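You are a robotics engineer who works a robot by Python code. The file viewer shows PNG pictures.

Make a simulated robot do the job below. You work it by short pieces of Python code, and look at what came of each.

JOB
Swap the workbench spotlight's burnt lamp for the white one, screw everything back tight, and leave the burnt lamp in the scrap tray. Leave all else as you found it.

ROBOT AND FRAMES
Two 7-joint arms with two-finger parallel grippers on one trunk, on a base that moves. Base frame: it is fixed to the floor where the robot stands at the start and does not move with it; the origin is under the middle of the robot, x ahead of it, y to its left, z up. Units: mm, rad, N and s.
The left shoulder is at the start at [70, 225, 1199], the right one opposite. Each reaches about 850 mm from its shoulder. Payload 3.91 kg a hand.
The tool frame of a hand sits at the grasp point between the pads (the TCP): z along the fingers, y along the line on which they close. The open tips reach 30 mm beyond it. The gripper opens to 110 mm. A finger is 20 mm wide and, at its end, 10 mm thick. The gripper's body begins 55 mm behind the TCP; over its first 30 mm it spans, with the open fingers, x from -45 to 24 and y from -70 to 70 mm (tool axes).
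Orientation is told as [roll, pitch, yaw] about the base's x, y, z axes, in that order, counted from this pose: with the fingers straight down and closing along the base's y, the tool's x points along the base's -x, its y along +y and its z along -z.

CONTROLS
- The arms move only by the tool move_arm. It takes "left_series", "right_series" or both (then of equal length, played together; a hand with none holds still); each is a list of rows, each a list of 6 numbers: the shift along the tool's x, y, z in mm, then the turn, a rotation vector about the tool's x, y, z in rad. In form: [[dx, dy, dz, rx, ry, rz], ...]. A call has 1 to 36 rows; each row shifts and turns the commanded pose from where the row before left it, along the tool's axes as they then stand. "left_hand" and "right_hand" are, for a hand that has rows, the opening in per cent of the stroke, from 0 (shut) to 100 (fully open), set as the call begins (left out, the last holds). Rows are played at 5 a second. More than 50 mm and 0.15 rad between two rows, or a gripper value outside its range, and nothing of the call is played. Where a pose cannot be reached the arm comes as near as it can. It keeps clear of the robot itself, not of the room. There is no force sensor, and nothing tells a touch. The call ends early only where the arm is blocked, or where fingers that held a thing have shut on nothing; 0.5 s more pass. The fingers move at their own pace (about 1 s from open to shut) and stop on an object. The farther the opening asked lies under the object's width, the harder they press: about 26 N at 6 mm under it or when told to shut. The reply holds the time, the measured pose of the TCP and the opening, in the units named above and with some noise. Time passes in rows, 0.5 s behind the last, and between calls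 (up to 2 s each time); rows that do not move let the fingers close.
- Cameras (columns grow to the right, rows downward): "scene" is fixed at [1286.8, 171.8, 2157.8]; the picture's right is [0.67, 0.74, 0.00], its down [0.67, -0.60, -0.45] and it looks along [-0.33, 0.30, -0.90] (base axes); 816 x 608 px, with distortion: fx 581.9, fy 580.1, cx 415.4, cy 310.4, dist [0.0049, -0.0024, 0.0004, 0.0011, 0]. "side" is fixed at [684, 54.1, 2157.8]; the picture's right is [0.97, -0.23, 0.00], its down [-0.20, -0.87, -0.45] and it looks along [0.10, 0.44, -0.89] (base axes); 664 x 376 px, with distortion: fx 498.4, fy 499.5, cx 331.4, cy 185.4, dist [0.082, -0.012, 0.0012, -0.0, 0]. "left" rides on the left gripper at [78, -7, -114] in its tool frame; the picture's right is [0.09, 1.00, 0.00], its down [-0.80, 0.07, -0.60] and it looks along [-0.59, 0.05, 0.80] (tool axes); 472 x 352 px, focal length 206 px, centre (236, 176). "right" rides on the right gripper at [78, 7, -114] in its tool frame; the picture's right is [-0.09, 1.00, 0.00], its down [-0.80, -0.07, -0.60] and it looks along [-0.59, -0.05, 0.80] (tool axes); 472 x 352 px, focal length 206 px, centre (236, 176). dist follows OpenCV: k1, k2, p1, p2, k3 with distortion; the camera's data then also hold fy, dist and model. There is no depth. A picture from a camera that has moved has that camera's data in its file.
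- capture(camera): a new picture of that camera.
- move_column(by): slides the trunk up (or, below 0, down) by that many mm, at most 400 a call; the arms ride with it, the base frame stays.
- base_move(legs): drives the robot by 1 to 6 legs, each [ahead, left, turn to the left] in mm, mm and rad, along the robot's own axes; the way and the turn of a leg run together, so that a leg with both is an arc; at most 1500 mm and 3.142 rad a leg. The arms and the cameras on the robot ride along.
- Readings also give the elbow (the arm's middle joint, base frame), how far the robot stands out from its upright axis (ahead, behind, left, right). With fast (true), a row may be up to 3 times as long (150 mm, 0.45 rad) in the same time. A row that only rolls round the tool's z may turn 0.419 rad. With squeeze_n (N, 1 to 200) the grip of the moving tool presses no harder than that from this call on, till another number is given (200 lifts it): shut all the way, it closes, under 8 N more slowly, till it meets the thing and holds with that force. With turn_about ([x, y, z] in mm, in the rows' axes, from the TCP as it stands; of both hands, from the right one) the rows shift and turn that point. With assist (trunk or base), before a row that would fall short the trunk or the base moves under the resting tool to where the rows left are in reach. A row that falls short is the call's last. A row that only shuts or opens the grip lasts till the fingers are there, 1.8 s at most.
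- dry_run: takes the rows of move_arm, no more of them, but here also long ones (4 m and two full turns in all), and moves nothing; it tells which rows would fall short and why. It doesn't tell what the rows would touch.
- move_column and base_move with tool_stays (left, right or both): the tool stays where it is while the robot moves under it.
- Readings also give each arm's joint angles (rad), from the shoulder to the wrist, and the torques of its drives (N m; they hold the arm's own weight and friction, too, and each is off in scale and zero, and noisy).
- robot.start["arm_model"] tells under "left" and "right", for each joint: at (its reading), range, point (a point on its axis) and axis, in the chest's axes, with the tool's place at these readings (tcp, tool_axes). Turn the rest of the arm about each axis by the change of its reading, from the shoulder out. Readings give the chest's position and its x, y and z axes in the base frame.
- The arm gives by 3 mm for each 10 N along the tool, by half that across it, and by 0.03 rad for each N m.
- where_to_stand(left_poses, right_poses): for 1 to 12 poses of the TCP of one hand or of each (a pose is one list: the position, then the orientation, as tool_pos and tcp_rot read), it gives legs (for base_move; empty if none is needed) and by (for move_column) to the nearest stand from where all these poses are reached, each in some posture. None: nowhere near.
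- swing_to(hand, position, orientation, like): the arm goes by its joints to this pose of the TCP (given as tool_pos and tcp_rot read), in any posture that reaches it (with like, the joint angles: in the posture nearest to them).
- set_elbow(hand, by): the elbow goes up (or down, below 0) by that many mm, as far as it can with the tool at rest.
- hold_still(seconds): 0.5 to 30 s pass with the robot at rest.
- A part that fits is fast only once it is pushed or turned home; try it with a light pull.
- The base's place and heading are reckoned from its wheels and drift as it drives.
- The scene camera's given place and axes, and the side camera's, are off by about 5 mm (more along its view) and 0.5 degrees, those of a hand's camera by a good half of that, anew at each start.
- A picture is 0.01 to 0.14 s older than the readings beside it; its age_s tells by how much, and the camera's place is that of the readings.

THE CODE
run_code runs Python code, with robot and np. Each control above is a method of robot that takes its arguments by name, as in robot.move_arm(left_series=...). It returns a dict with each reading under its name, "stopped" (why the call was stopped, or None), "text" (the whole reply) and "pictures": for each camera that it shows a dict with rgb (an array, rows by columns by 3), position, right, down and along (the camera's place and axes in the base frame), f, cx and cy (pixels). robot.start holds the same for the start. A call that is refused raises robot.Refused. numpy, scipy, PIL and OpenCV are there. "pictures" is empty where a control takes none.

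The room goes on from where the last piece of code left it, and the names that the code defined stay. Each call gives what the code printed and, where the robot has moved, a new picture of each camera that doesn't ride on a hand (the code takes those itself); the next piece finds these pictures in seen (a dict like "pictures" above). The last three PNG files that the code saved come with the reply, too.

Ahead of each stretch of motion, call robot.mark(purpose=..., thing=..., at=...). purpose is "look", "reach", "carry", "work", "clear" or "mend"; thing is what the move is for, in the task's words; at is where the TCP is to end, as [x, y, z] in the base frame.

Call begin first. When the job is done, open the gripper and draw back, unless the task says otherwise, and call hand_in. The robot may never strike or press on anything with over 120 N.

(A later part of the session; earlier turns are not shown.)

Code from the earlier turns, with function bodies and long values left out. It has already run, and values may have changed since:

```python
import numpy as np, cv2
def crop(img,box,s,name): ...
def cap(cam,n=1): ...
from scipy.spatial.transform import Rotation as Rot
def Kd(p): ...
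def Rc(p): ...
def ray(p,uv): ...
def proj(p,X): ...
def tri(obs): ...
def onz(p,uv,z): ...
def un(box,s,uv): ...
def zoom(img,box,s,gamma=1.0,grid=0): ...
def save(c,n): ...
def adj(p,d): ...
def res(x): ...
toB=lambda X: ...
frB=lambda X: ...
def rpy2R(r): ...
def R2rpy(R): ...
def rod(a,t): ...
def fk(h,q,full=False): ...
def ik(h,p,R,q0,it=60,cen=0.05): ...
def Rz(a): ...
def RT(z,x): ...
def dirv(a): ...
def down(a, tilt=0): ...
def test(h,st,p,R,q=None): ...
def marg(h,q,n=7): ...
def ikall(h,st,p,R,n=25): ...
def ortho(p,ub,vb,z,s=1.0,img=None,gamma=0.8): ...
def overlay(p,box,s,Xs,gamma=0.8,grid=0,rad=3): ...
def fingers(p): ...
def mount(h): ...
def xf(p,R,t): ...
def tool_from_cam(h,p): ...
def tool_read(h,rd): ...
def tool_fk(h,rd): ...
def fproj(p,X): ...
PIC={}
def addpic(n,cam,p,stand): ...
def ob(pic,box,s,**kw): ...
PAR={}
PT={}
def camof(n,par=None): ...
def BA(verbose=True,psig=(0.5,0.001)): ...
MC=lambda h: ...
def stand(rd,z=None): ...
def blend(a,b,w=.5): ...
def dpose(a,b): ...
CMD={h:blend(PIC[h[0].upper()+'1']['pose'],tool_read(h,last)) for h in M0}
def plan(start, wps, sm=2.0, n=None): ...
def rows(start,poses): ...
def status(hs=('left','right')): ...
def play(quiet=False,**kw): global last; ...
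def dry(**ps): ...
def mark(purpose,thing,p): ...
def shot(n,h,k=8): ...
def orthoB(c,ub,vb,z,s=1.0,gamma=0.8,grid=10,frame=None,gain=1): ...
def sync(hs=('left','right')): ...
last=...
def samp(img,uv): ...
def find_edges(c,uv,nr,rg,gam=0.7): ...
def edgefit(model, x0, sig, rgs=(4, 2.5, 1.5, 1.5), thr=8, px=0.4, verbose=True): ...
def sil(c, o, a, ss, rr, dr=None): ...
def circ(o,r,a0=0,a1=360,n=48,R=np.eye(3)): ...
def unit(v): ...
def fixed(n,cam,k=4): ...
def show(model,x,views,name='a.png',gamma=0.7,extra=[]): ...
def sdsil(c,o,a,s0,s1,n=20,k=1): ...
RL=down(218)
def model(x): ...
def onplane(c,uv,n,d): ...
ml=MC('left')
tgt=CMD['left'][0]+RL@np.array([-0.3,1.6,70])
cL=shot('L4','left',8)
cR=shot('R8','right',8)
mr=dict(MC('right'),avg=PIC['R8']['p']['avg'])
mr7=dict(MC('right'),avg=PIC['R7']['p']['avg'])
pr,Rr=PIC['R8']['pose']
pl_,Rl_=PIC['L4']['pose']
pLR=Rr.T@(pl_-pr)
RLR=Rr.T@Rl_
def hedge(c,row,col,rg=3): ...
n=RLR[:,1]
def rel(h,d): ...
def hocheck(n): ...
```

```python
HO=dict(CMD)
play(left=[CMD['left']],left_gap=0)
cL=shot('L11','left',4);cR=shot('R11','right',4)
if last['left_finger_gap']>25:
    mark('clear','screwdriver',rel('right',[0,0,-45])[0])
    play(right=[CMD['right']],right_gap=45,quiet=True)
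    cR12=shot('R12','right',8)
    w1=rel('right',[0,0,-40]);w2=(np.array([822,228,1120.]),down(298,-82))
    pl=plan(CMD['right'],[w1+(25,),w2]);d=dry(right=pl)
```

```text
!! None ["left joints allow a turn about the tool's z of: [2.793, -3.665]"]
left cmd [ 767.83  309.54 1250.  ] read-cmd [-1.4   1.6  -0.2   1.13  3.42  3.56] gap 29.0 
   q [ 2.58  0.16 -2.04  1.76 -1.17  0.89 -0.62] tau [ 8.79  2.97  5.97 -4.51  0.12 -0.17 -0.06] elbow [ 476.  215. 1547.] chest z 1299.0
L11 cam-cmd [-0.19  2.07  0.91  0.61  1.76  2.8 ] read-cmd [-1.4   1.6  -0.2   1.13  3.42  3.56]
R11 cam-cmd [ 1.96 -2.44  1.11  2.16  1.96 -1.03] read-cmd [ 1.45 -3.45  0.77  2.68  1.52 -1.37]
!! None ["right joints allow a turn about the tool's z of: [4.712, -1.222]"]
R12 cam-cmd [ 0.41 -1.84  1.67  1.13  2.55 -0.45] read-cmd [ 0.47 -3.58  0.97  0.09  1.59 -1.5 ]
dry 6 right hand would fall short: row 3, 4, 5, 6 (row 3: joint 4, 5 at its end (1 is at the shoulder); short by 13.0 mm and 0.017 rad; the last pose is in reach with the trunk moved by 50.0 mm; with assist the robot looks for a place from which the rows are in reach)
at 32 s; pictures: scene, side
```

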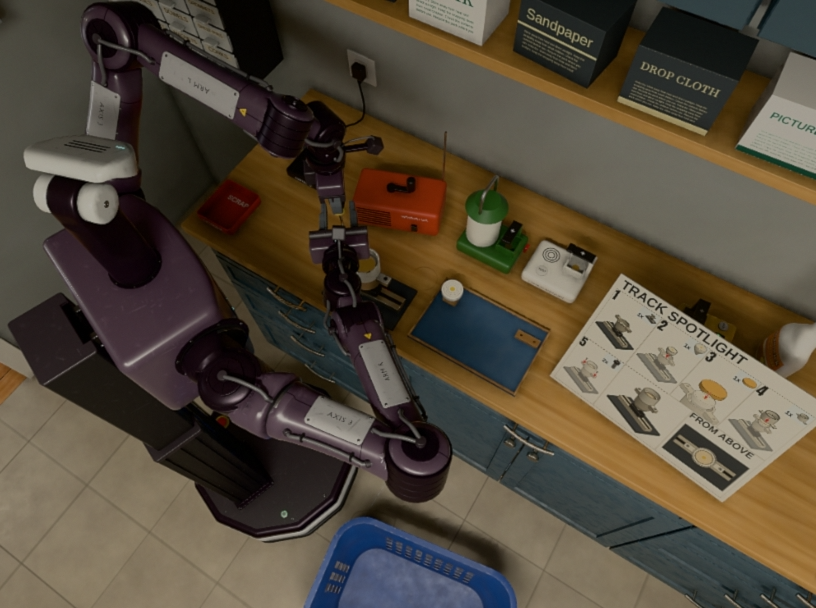

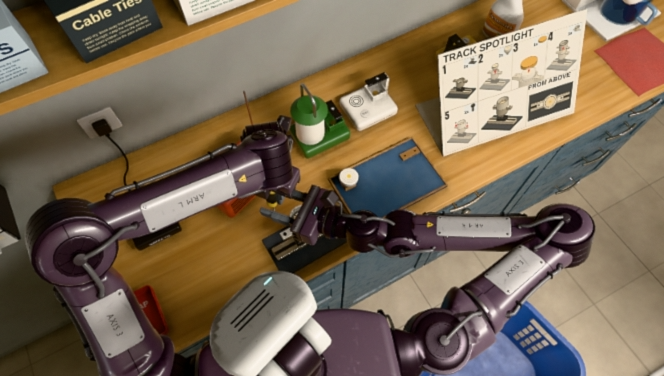

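```python
C0=np.array([823.6,299.5,0])
wl=(np.array([766,318,1250.]),down(200))
for wps in [[((790,275,1160),down(305,-90),25),((830,228,1120),down(298,-96),30),((846,220,1040),down(290,-92),35)],
            [((790,275,1160),down(308,-96),25),((830,228,1130),down(303,-104),30),((846,220,1040),down(290,-94),35)]]:
    pl=plan(CMD['right'],wps);d=dry(right=pl)
    q=last['right_joint angles']
    for p,R in pl[::2]:
        q,e,el=test('right',stand(last),p,R,q);print(p.round(),q,e,el)
save(np.hstack([zoom(PIC['R11']['p']['avg'],(150,0,300,204),5,0.7,10),zoom(cR12['avg'],(150,0,300,204),5,0.7,10)]),'a.png')
```

```text
dry 9 every row is in reach
[ 777.  298. 1193.] [ 1.15  1.19 -1.49  2.48  0.04 -0.31 -1.89] 0.0 [1174.  -74. 1247.]
[ 792.  274. 1162.] [ 0.74  1.25 -1.41  2.49  0.33 -0.17 -2.23] 0.0 [1168. -113. 1217.]
[ 820.  240. 1128.] [ 0.4   1.32 -1.39  2.48  0.59  0.03 -2.46] 0.0 [1162. -152. 1213.]
[ 839.  223. 1073.] [ 0.21  1.26 -1.4   2.38  0.75  0.12 -2.58] 0.0 [1152. -163. 1192.]
[ 846.  220. 1040.] [ 0.15  1.21 -1.41  2.31  0.8   0.13 -2.61] 0.0 [1144. -165. 1175.]
dry 9 every row is in reach
[ 777.  298. 1193.] [ 1.13  1.2  -1.5   2.48  0.06 -0.29 -1.91] 0.0 [1174.  -75. 1245.]
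[ 793.  273. 1162.] [ 0.7   1.24 -1.43  2.44  0.4  -0.02 -2.27] 0.0 [1166. -114. 1211.]
[ 823.  237. 1131.] [ 0.39  1.29 -1.39  2.4   0.63  0.23 -2.43] 0.0 [1160. -150. 1206.]
[ 840.  223. 1073.] [ 0.21  1.24 -1.4   2.34  0.76  0.22 -2.55] 0.0 [1150. -162. 1186.]
[ 846.  220. 1040.] [ 0.14  1.19 -1.41  2.29  0.82  0.17 -2.61] 0.0 [1142. -164. 1170.]
at 32 s; pictures: scene, side, a.png
```

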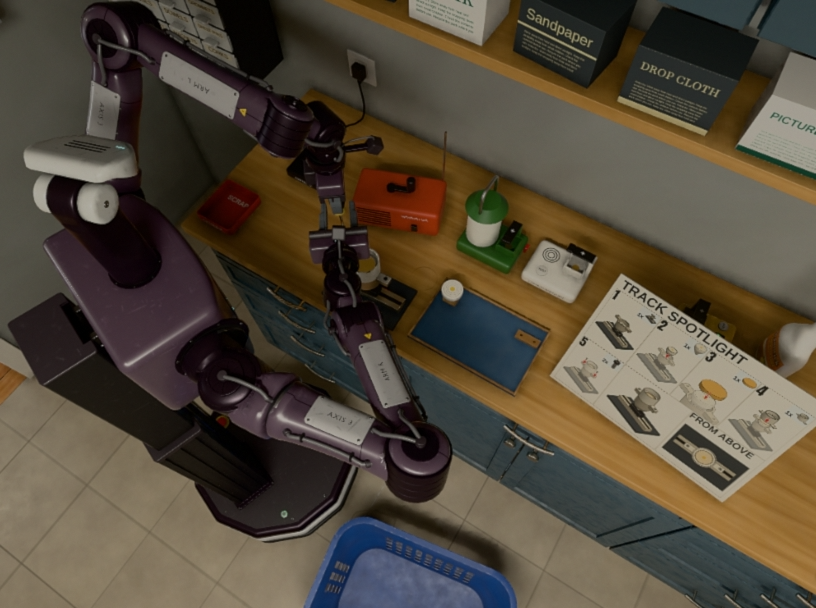

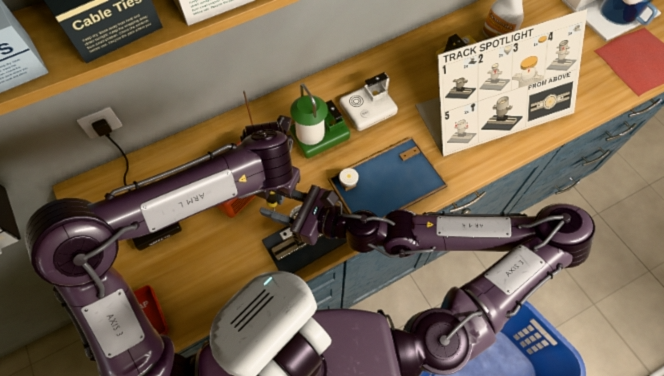

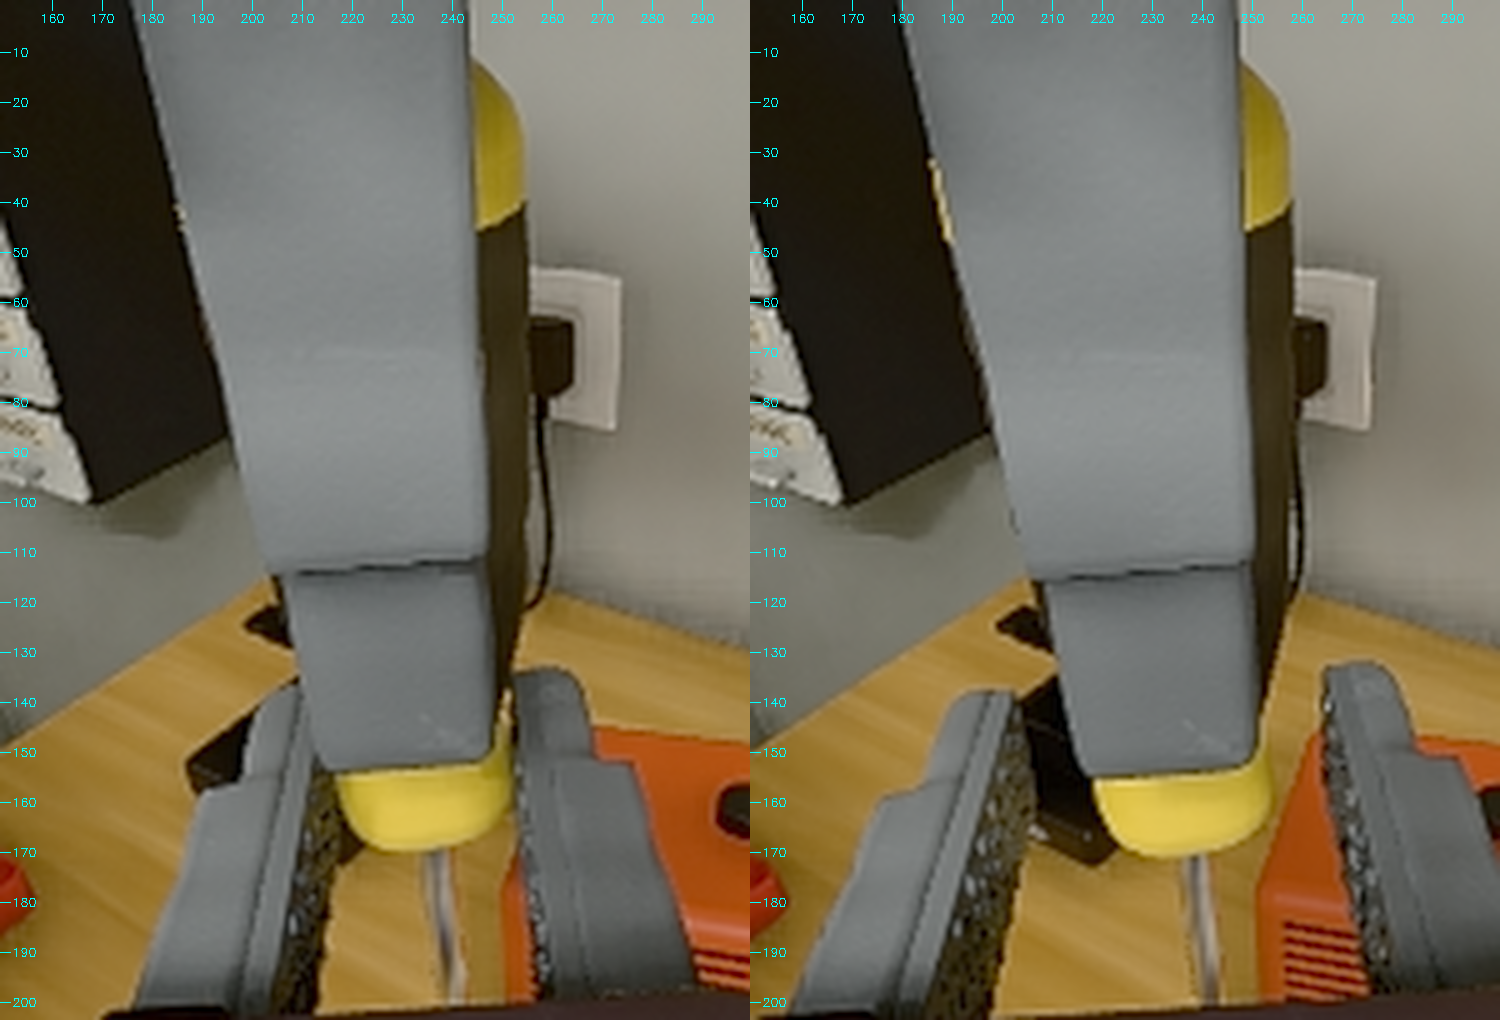

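```python
mark('reach','spotlight body',(826,292,985))
play(right=pl)
cR=shot('R13','right',16);cL=shot('L13','left',16)
save(overlay(cR,(100,0,380,220),6,list(PT.values()),grid=10),'a.png')
save(overlay(cL,(160,20,340,160),8,list(PT.values())+[np.array([PIC['L13']['pose'][0]+PIC['L13']['pose'][1][:,2]*z]) for z in (100,152)],grid=10),'b.png')
```

```text
!! None ["right joints allow a turn about the tool's z of: [5.585, -0.524]"]
right cmd [ 846.  220. 1040.] read-cmd [-2.1  -2.94 -0.8   1.18 -0.37  2.72] gap 44.9 
   q [ 0.79  1.13 -2.15  2.27  1.11  0.1  -2.54] tau [ 4.46  5.65  2.03  8.35  1.24  0.49 -0.14] elbow [1158.  -93. 1189.] chest z 1298.6
R13 cam-cmd [-1.83 -1.31  0.72  0.54  0.37  1.47] read-cmd [-2.1  -2.94 -0.8   1.18 -0.37  2.72]
L13 cam-cmd [-0.15  2.14  0.82  0.38  1.65  2.75] read-cmd [-1.4   1.6  -0.2   1.13  3.42  1.56]
at 35 s; pictures: scene, side, a.png, b.png
```

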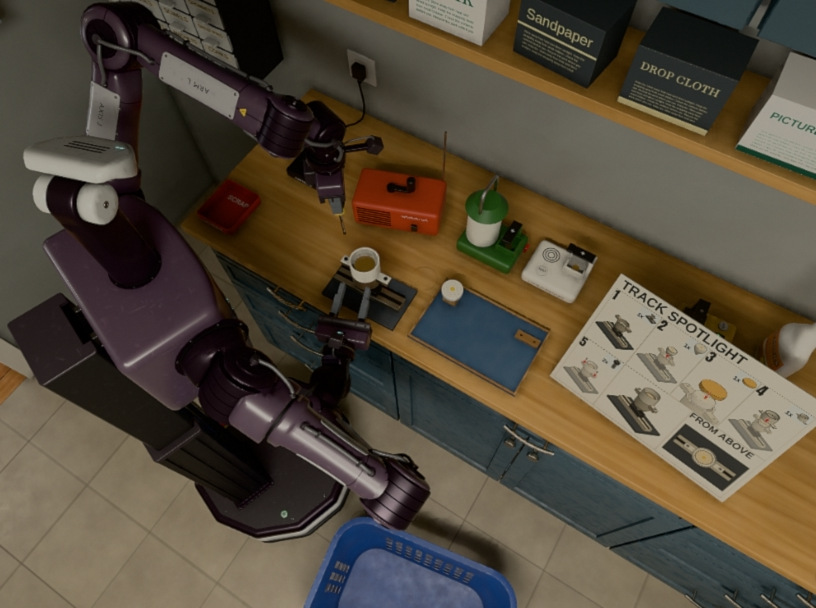

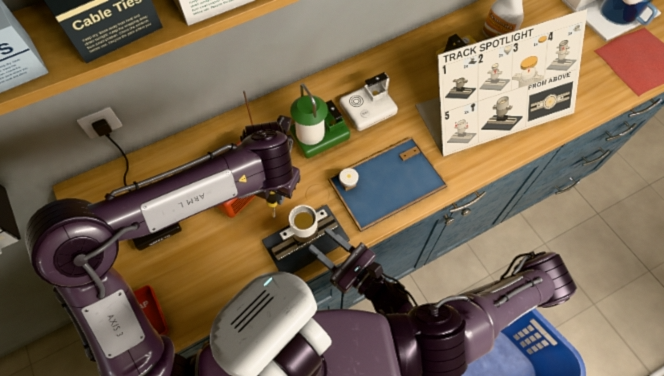

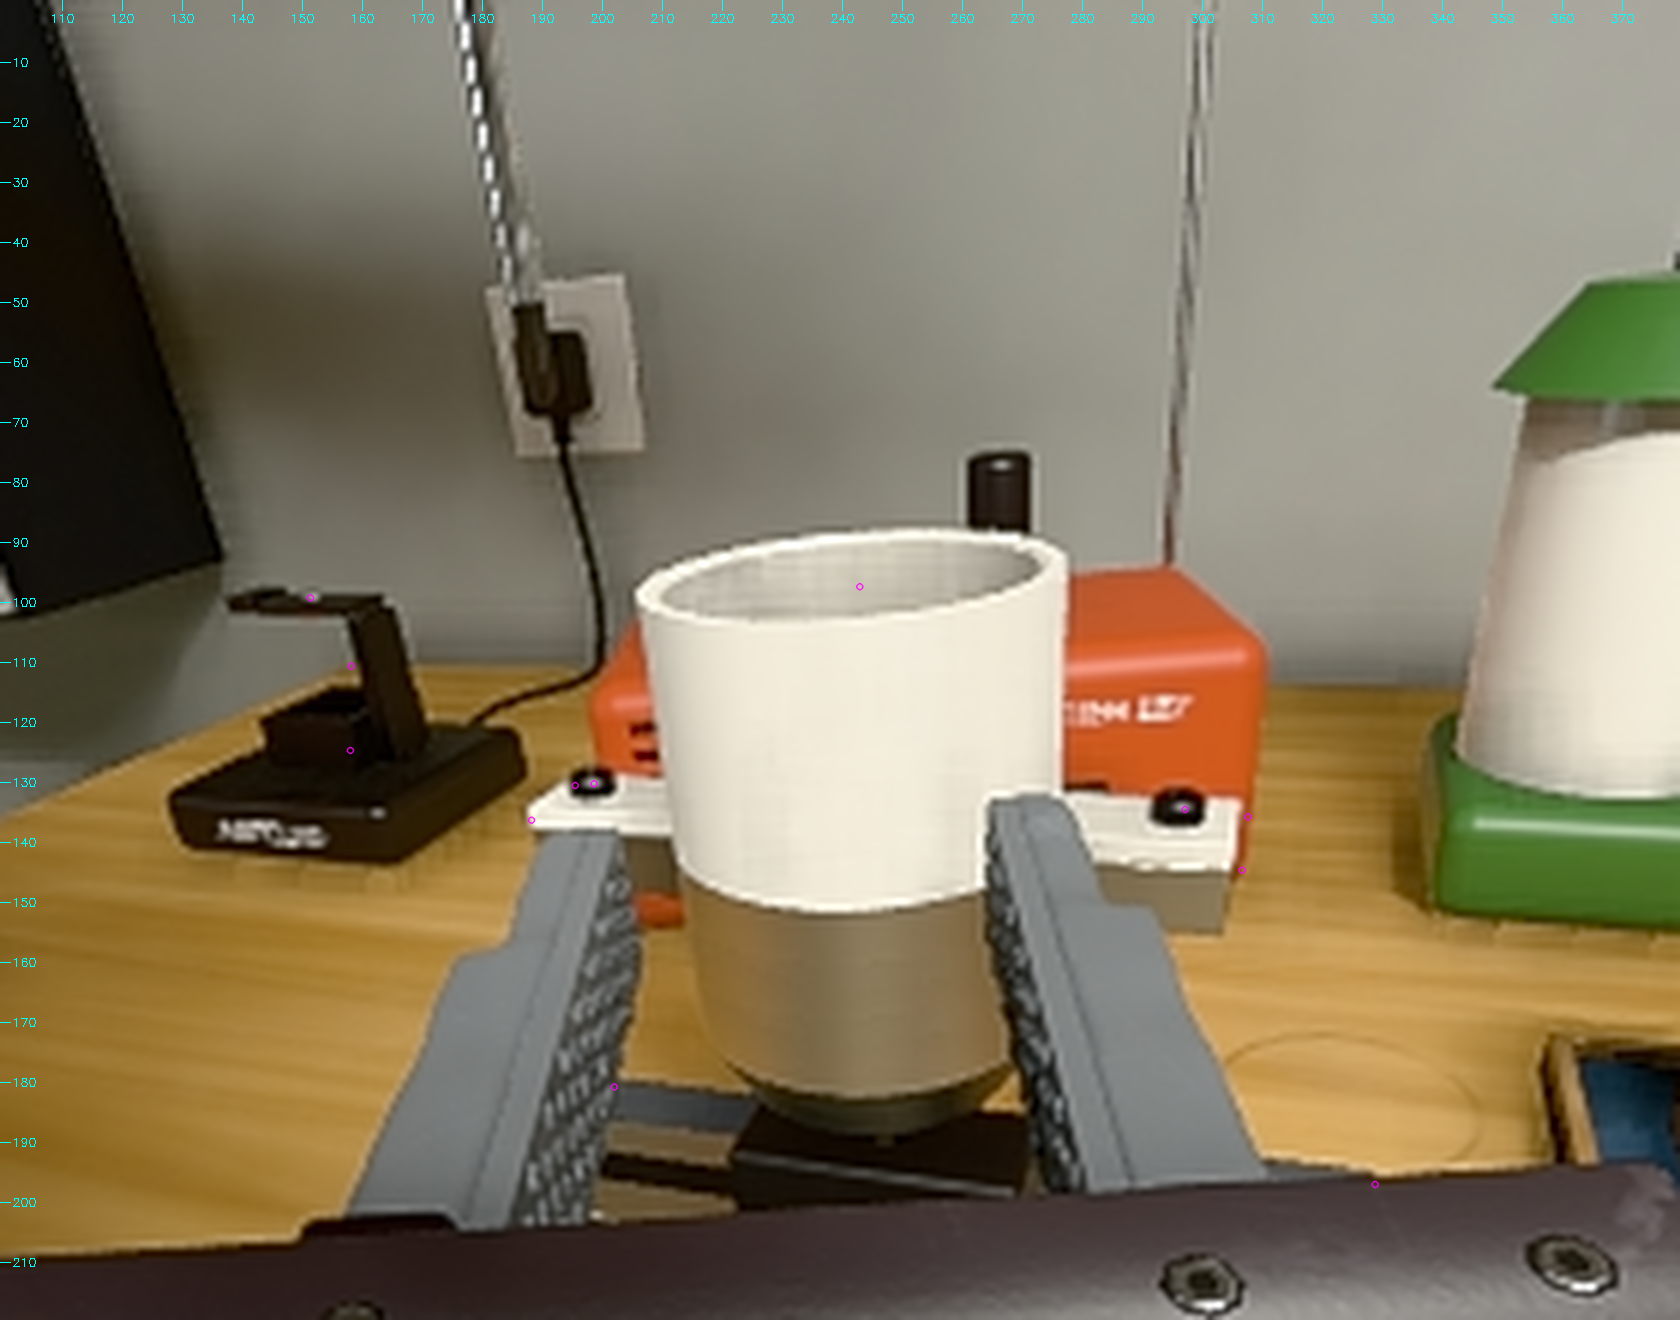

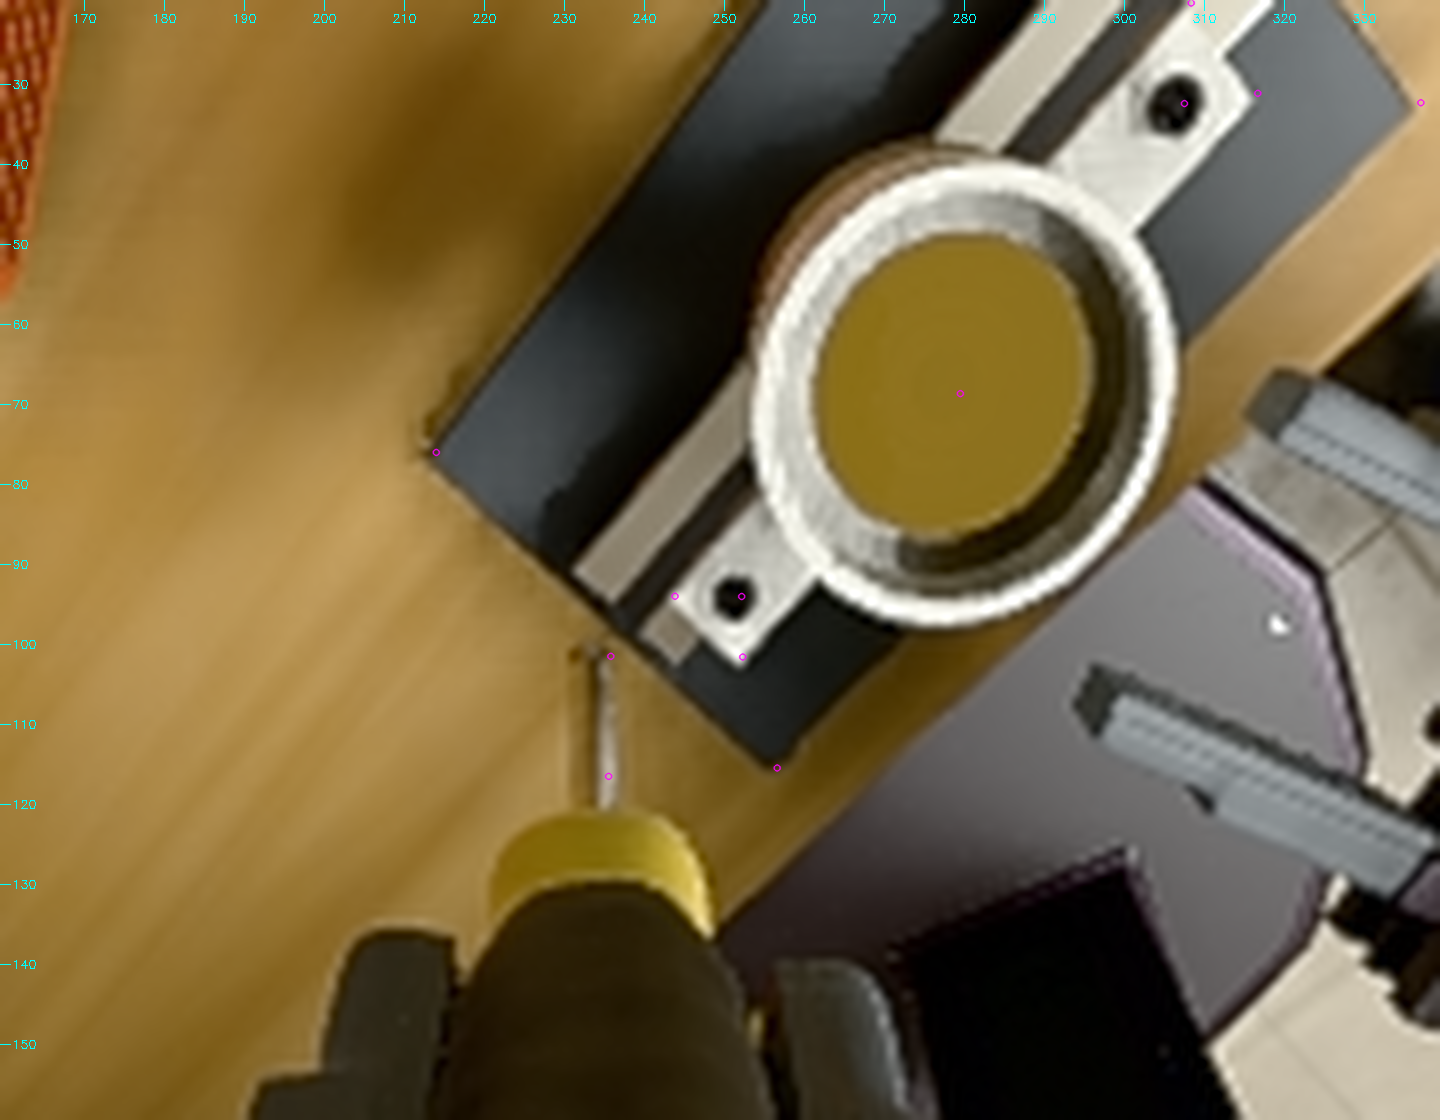

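```python
ob('R13',(100,0),6,screwL=(592,782),screwR=(1177,807),cornB=(350,667),plus=(311,597))
ob('L13',(160,20),8,screwL=(734,598),screwR=(1176,104),plateBL=(426,456),plateFL=(773,771),plateFR=(1414,108),earLB=(668,599),earLF=(740,668),earRF=(1253,97))
ob('L3',(160,50),6,screwL=(506,188),plateBL=(296,109));ob('L4',(160,50),6,screwL=(518,251),plateBL=(276,144),earLF=(520,303))
BA(psig=(0.7,0.0012))
cR=camof('R13');cL=camof('L13')
save(np.hstack([zoom(cR['avg'],(176,40,206,76),20,0.5,5),zoom(cR['avg'],(280,122,312,158),20,0.8,5),zoom(cL['avg'],(222,92,246,128),20,0.7,5)]),'a.png')
Fs=(np.array([823.6,299.5,0]),Rz(2.05)@np.array([[1,0,0],[0,0,-1],[0,1,0.]]))
save(np.hstack([orthoB(cR,(-70,70),(940,1110),0,6,0.9,frame=Fs),orthoB(cR,(-70,70),(940,1110),9,6,2,frame=Fs)]),'b.png')
```

```text
cost 56.17802681571958 148
mscene [  0.48  -1.27  -1.46 -12.28  -1.54  -2.44]
mside [ 0.49 -1.5  -2.82  0.9  -1.59  4.39]
mleft [ 2.28  1.06  0.51  6.23 -1.12 -0.71]
mright [-0.45  0.48  2.73 -0.68 -4.72 -5.47]
st0 [-14.82   7.3    5.26]
poseL0 [ 0.13 -0.56  0.25 -0.42 -0.1  -0.06]
poseL1 [-0.09  0.07  0.08 -0.13 -0.17  0.39]
poseL13 [ 0.37 -0.19 -0.42 -0.17 -0.52 -0.06]
poseL2 [-0.44  0.2   0.13  0.08  0.68 -0.37]
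poseL3 [-0.   -0.29  0.06 -0.2  -0.06 -0.05]
poseL4 [ 0.33  0.21 -0.11  0.14 -0.12  0.07]
poseR0 [-0.14  0.68  0.41  0.86 -0.36  0.15]
poseR1 [-0.21  0.05 -0.11  0.48 -0.43  0.56]
poseR13 [ 0.35 -0.29  0.09  0.11  0.05  0.1 ]
poseR2 [-0.1   0.17  0.27 -0.09 -0.01 -0.75]
poseR3 [-0.19  0.06 -0.61 -0.03  0.21  0.08]
screwL [ 771.19  297.79 1032.69] {'S0': 0.1, 'D0': 0.1, 'R1': 0.2, 'R2': 0.1, 'L2': 0.4, 'R13': 0.1, 'L13': 0.2, 'L3': 0.2, 'L4': 0.1}
screwR [ 874.67  301.54 1032.65] {'S0': 0.1, 'D0': 0.1, 'R2': 0.2, 'R13': 0.2, 'L13': 0.3}
lamp [1000.28  384.44  973.76] {'S0': 0.2, 'D0': 0.2, 'R1': 0.3, 'R2': 0.1}
holeL [1185.49  384.17  928.72] {'S0': 0.0, 'D0': 0.1, 'R0': 0.1, 'R1': 0.1, 'R3': 0.1}
holeR [1218.38  384.18  928.59] {'S0': 0.2, 'D0': 0.4, 'R0': 0.4, 'R1': 0.2}
tip [1224.56  311.29  930.03] {'S0': 0.1, 'D0': 0.0, 'R3': 0.0}
trayFL [962.98 249.74 921.1 ] {'S0': 0.2, 'D0': 0.2}
trayFR [1238.35  250.97  920.9 ] {'S0': 0.3, 'D0': 0.4}
trayBR [1236.6   431.21  921.22] {'S0': 0.6, 'D0': 0.6}
plateFL [726.35 236.8  919.55] {'S0': 0.5, 'D0': 0.7, 'R0': 0.5, 'R1': 0.6, 'L1': 0.4, 'L2': 0.4, 'L13': 0.1}
plateFR [924.29 244.78 920.8 ] {'S0': 0.8, 'D0': 0.4, 'R1': 0.4, 'R2': 0.6, 'L13': 0.1}
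plateBR [919.2  362.26 919.48] {'S0': 0.1, 'D0': 0.1}
hoodtop [ 823.13  301.21 1066.53] {'S0': 0.1, 'D0': 0.1}
collar [1124.52  290.89  937.05] {'S0': 0.1, 'D0': 0.1}
plus [ 493.98  542.21 1007.53] {'S0': 0.6, 'D0': 0.3, 'L0': 0.0, 'R13': 0.2}
dot [492.55 540.82 942.  ] {'S0': 0.3, 'D0': 0.5, 'L0': 0.1}
cornF [294.56 212.89 908.05] {'S0': 0.4, 'L0': 0.2, 'L1': 0.1}
cornB [294.11 777.95 907.84] {'S0': 0.6, 'D0': 0.5, 'R13': 0.1}
R [377.59 345.91 915.76] {'S0': 0.1, 'D0': 0.3, 'L0': 0.2, 'L1': 0.2, 'L2': 0.2}
plateBL [722.21 355.45 919.89] {'R1': 0.3, 'L1': 0.2, 'L2': 0.3, 'L13': 0.5, 'L3': 0.1, 'L4': 0.1}
earLF [ 762.2   288.06 1029.82] {'R1': 0.7, 'S0': 0.2, 'D0': 0.4, 'L2': 0.1, 'L13': 0.6, 'L4': 0.3}
earLB [ 761.3   306.23 1029.25] {'R1': 0.3, 'S0': 0.5, 'D0': 0.5, 'L2': 0.2, 'L13': 0.2}
earRF [ 884.45  292.74 1027.47] {'R2': 0.2, 'S0': 0.2, 'D0': 0.5, 'L13': 0.1}
earRB [ 883.8   310.75 1028.61] {'R2': 0.1, 'S0': 0.0, 'D0': 0.3}
trayFLi [967.6  255.73 923.63] {'R2': 0.4, 'R1': 0.5}
trayFRi [1235.89  255.71  922.51] {'R2': 0.4, 'R3': 0.2}
trayBRi [1238.02  424.59  920.61] {'R1': 0.0, 'R3': 0.0}
right [ 0.01 -0.1   0.2   0.48 -0.09 -0.04 -0.38 -0.19]
left [ 0.07 -0.15 -0.07  0.1   0.18  0.41 -0.15 -0.5 ]
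at 35 s; pictures: a.png, b.png
```

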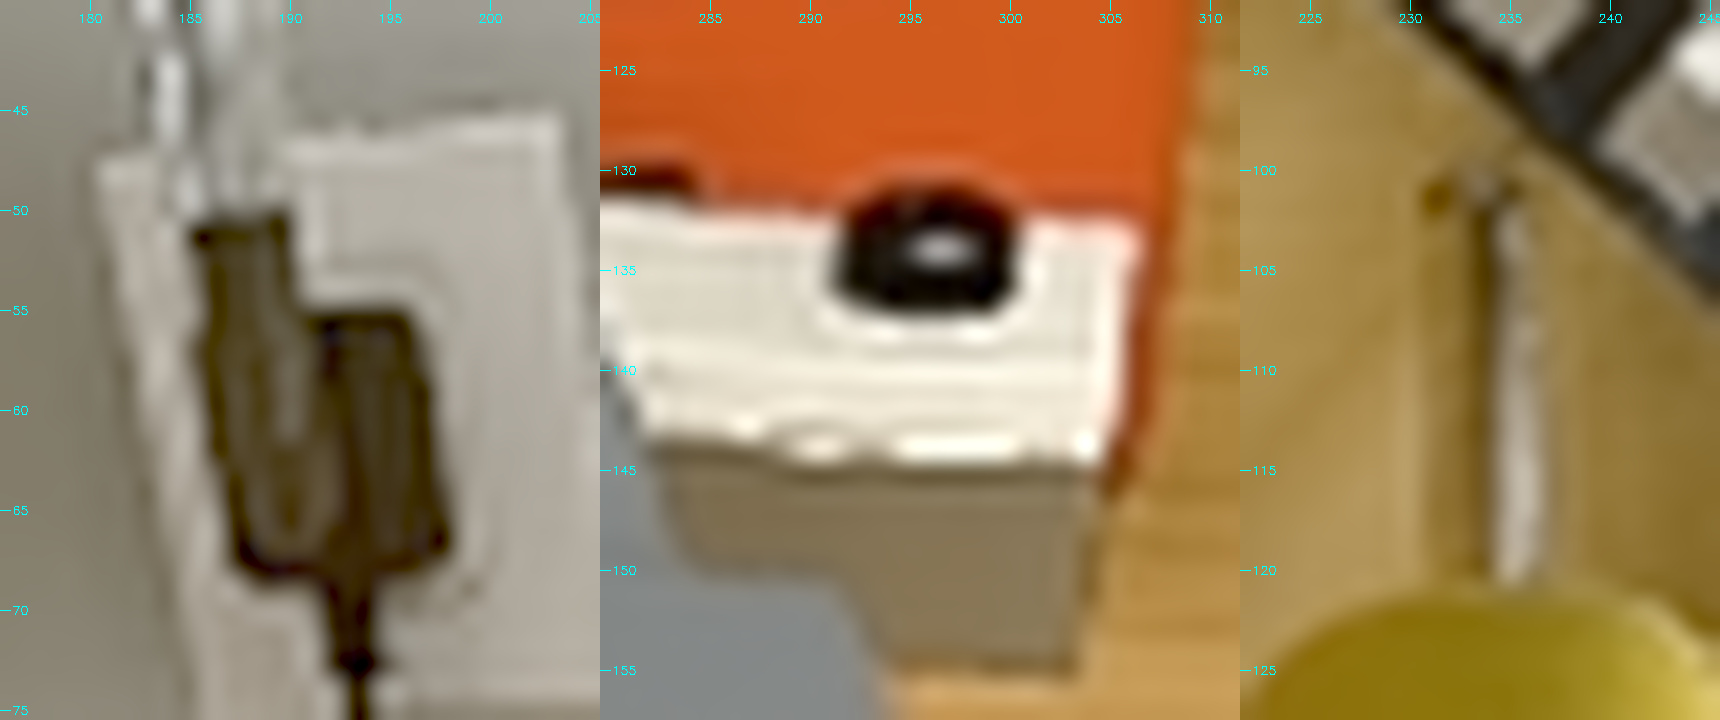

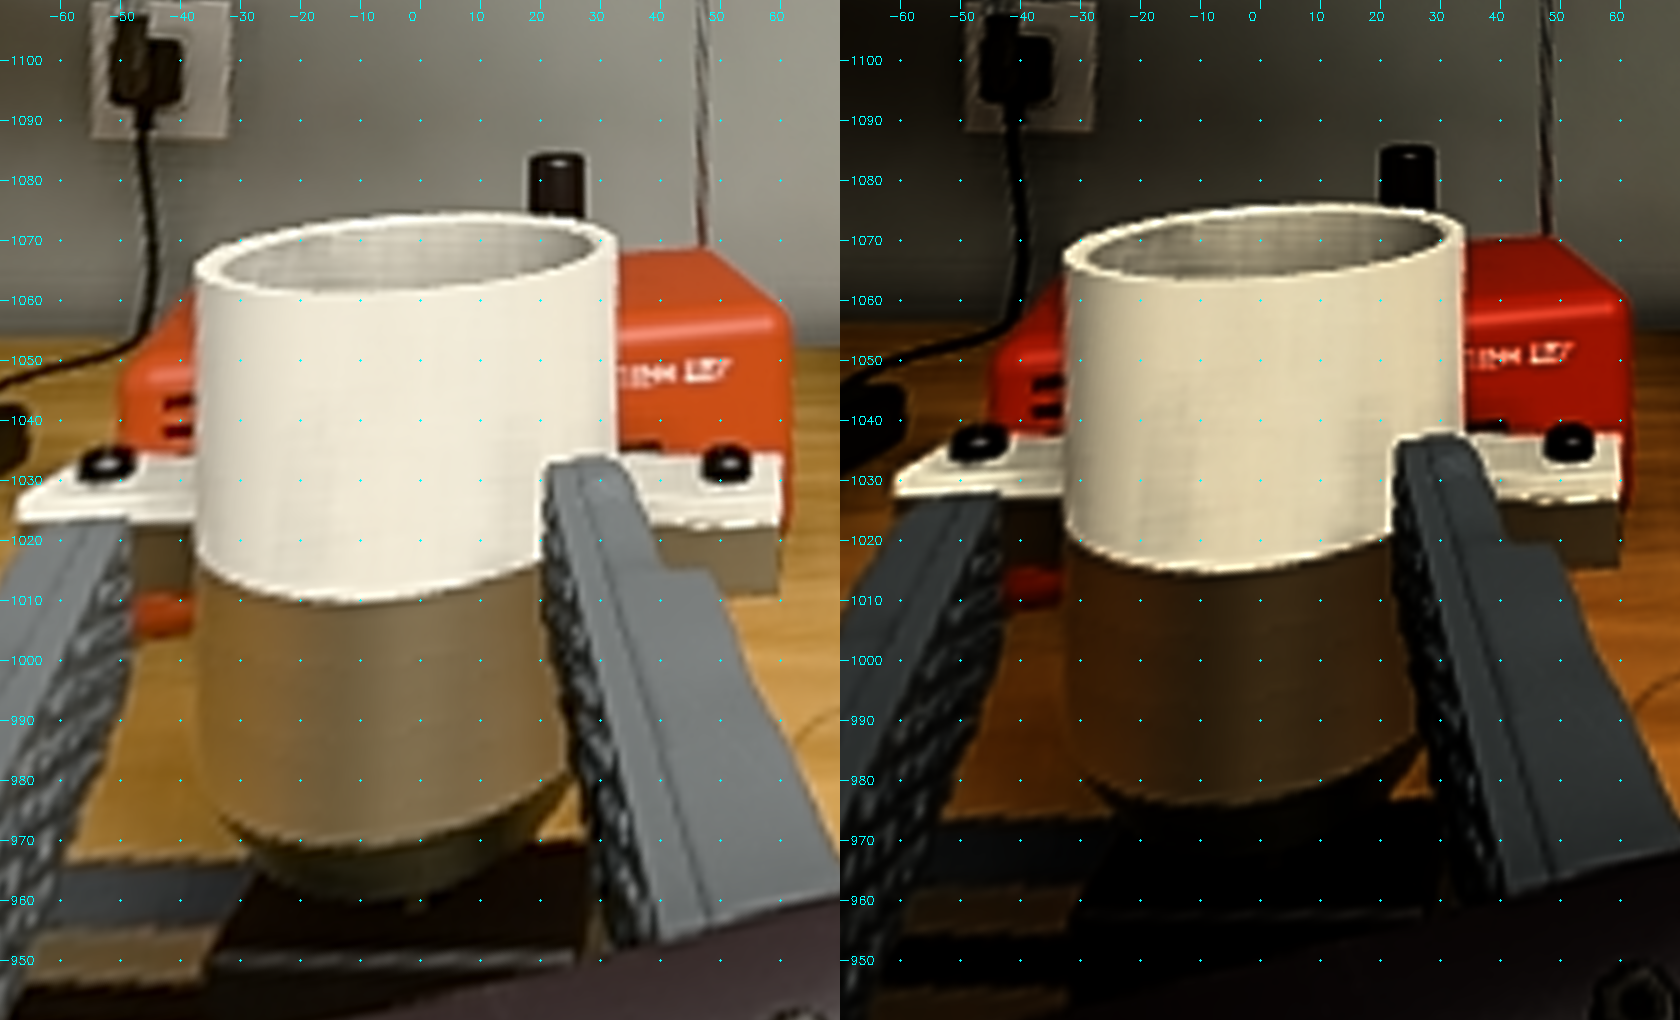

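View /workdir/runs/start0/a.png

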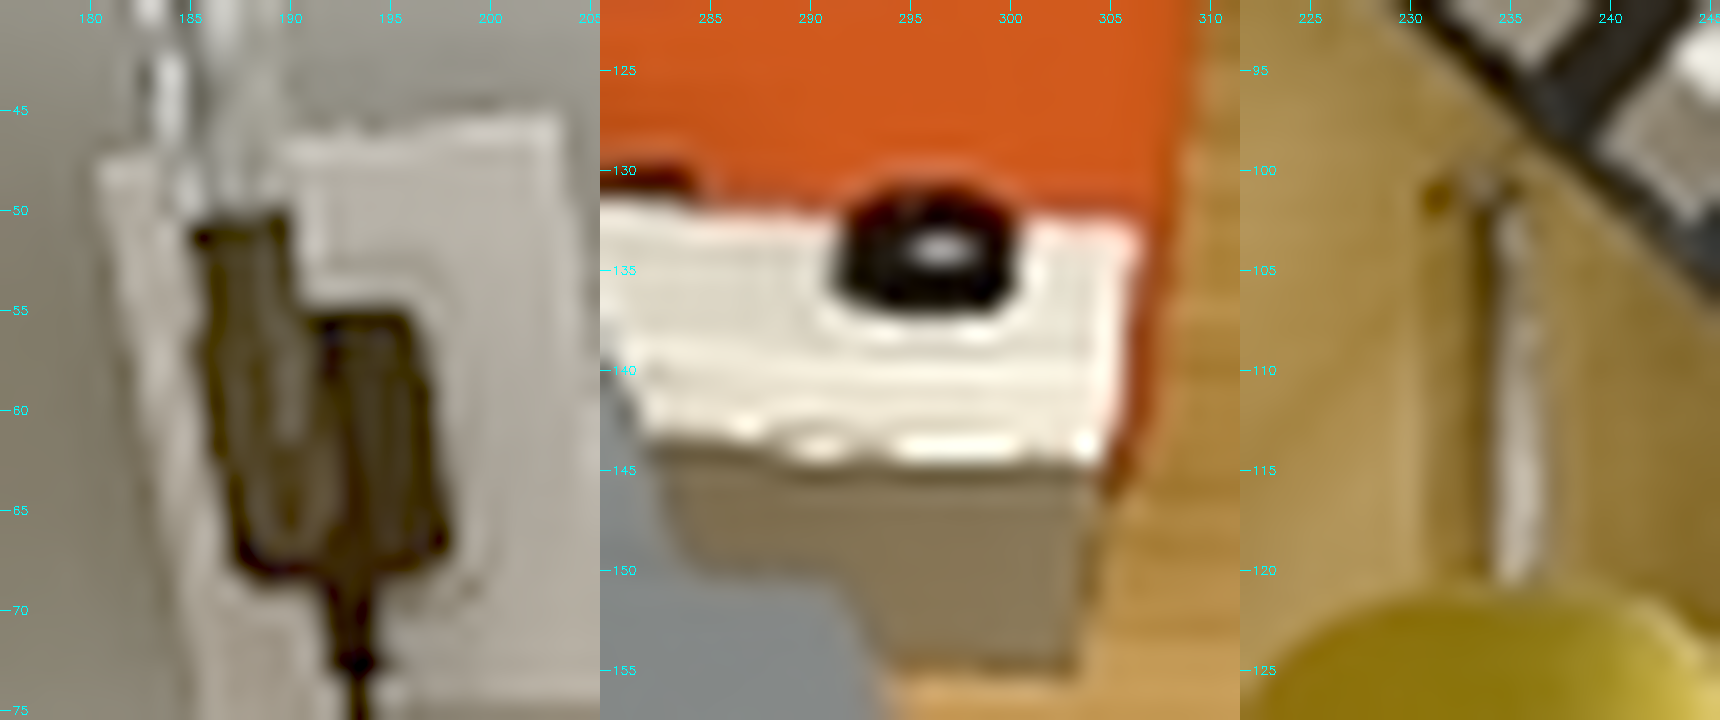

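```python
J,e=tri([(cR,np.array([187.4,50.2])),(cL,np.array([233.8,104.3]))]);print(J,e)
pl_,Rl_=PIC['L13']['pose'];d=PAR['poseL13'];pl_=pl_+d[:3];Rl_=Rot.from_rotvec(d[3:]).as_matrix()@Rl_
print('junction in tool',Rl_.T@(J-pl_))
J2,e=tri([(cR,np.array([190.2,68.5])),(cL,np.array([233.7,100.6]))]);print('tip',Rl_.T@(J2-pl_),e)
C0=(PT['screwL']+PT['screwR'])/2*[1,1,0];up=np.array([0,0,1.]);c2=camof('R2')
def model(x):
    o=np.array([x[0],x[1],0]);Rs=Rot.from_rotvec([x[6]/100,x[7]/100,0]).as_matrix()
    return sil(cR,o,up,np.linspace(1038,1062,10),np.full(10,x[2]))+[(cR,circ(o+[0,0,x[3]],x[2],230,330,20)),(cR,circ(o+[0,0,x[4]],x[2],250,330,20)),(cR,circ(o+[0,0,x[5]],x[2],20,200,30,Rs)),(cL,circ(o+[0,0,x[5]],x[2],R=Rs)),(c2,circ(o+[0,0,x[5]],x[2],-60,140,R=Rs))]
x=edgefit(model,[C0[0],C0[1],33,1026,990,1068,0,-7],[2,2,2,4,4,4,5,5])
show(model,x,[(cR,(190,70,310,200),5),(cL,(240,20,320,110),7),(c2,(190,10,300,130),5)],'c.png')
SP=np.array([x[0],x[1],0])
RS=down(286,-88);hold=SP+[0,0,995]-15*RS[:,2]
plR=plan(CMD['right'],[(hold-65*RS[:,2]+[0,0,2],RS,25),(hold,RS,18)])
plL=plan(CMD['left'],[((874.7,301.5,1240),down(130)),((874.7,301.5,1207),down(115),15)])
dry(right=plR,left=plL)
```

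```text
[ 761.61  319.28 1107.31] [array([-0.6, -0.1]), array([ 0.1, -0.5])]
junction in tool [ -0.28  -2.26 142.9 ]
tip [ -0.71  -2.56 159.32] [array([-0.6, -0.1]), array([ 0.1, -0.5])]
fit [ 822.89  299.58   33.01 1027.07  993.06 1068.75   -0.41   -0.21] sd [0.07 0.08 0.06 0.12 0.15 0.17 0.67 0.39] mad px 0.1
dry 16 every row is in reach
at 35 s; pictures: scene, side, c.png
```

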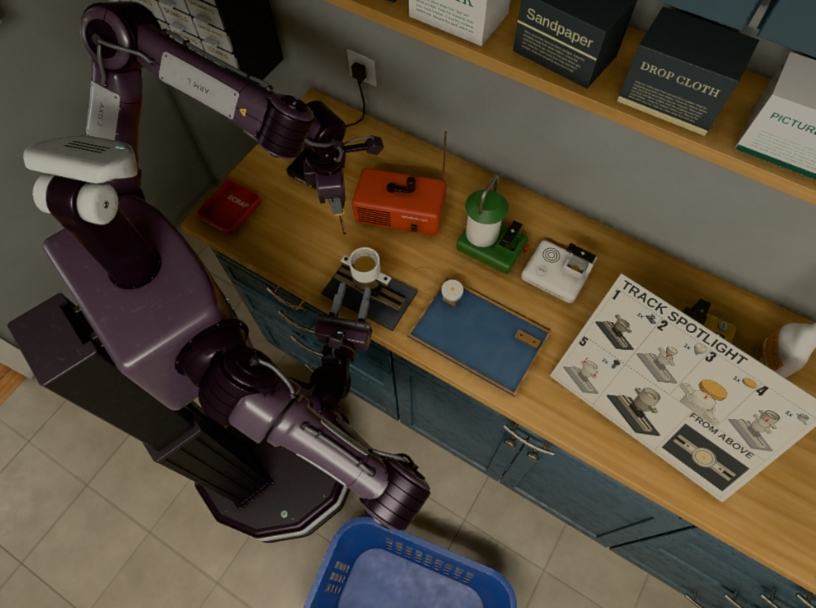

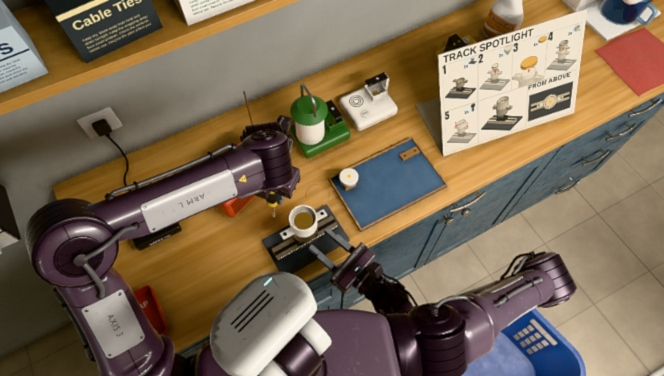

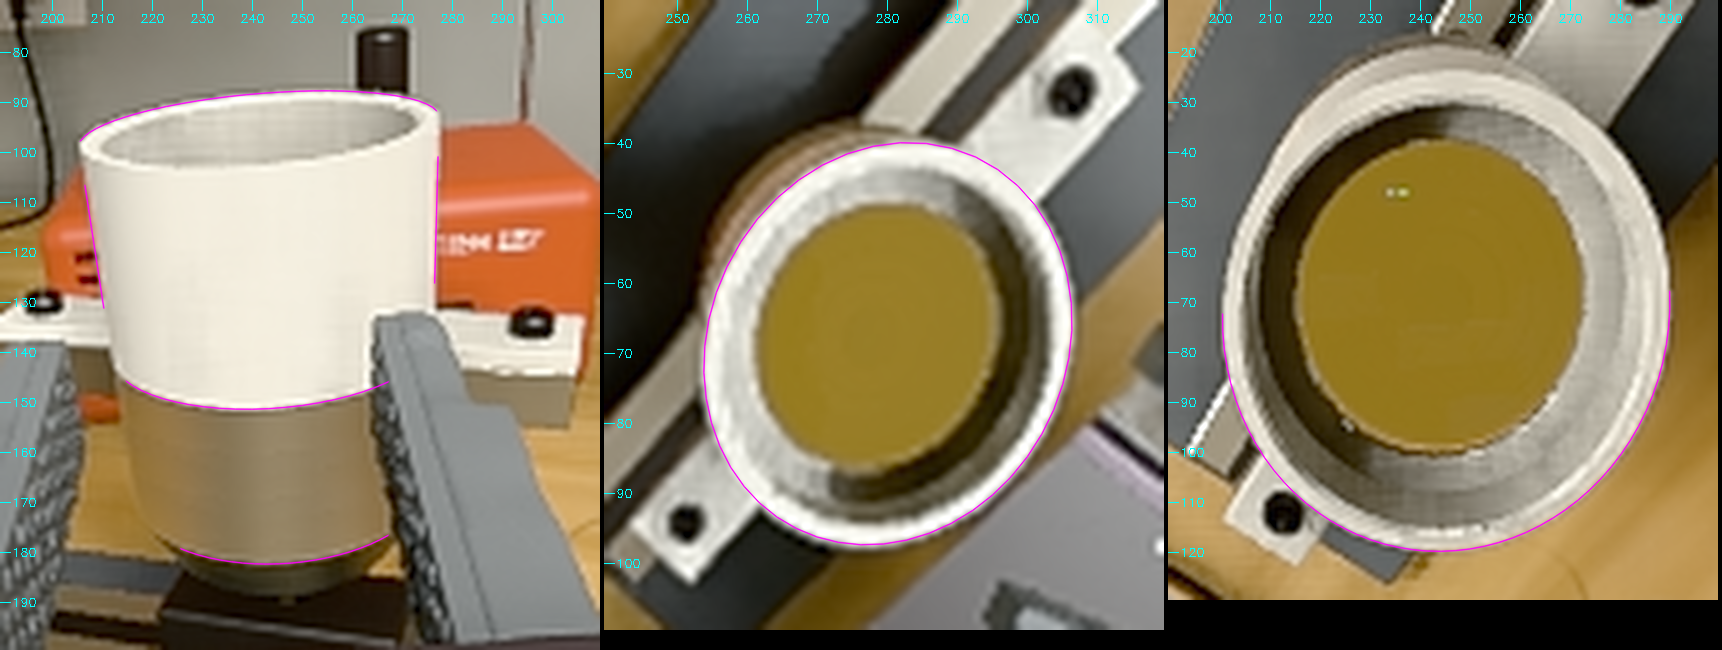

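```python
TIP=np.array([-0.5,-2.4,159.0])
def Dfr(): return RT(TIP-np.array([0,0,-10.]),[1,0,0])
def tool4tip(p,az):
    R=down(az)@Dfr().T;return (np.array(p,float)-R@TIP,R)
SR=PT['screwR']*[1,1,0];SL=PT['screwL']*[1,1,0]
hold=SP+[0,0,998]-15*RS[:,2]
plR=plan(CMD['right'],[(hold-65*RS[:,2]+[0,0,0],RS,20),(hold,RS,15)])
plL=plan(CMD['left'],[tool4tip(SR+[0,0,1087],140),tool4tip(SR+[0,0,1044],115)+(15,)])
mark('reach','right screw',plL[-1][0])
play(right=plR,left=plL,right_gap=86)
cR=shot('R14','right',16);cL=shot('L14','left',16)
tp=lambda n:PIC[n]['pose'][0]+PIC[n]['pose'][1]@TIP
save(overlay(cR,(100,0,400,220),6,list(PT.values())+[tp('L14')],grid=10),'a.png')
save(overlay(cL,(180,40,340,160),8,list(PT.values())+[tp('L14')],grid=10),'b.png')
```

```text
!! None ["left joints allow a turn about the tool's z of: [0.698, -5.411]", "right joints allow a turn about the tool's z of: [5.585, -0.524]"]
left cmd [ 874.55  301.45 1203.02] read-cmd [ 0.29 -0.01 -0.92  0.65  5.6   1.88] gap 29.0 
   q [ 2.57 -0.21 -2.25  1.51 -0.64  1.03 -2.07] tau [ 9.55  5.82  3.21 -5.28  0.09  0.03 -0.02] elbow [ 577.  184. 1536.] chest z 1300.1
right cmd [827.02 285.17 998.52] read-cmd [-2.03 -0.97 -0.12  0.02  5.47 -0.53] gap 85.4 
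   q [ 0.79  0.9  -2.03  2.08  1.07 -0.18 -2.47] tau [ 6.14  3.86  3.03  7.5   1.44  0.48 -0.09] elbow [1133.  -43. 1152.] chest z 1300.1
R14 cam-cmd [-2.6  -0.02 -0.17  3.06  7.12  1.08] read-cmd [-2.03 -0.97 -0.12  0.02  5.47 -0.53]
L14 cam-cmd [-0.02 -0.02 -0.69 -0.38  6.68  1.94] read-cmd [ 0.29 -0.01 -0.92  0.65  5.6   1.88]
at 38 s; pictures: scene, side, a.png, b.png
```

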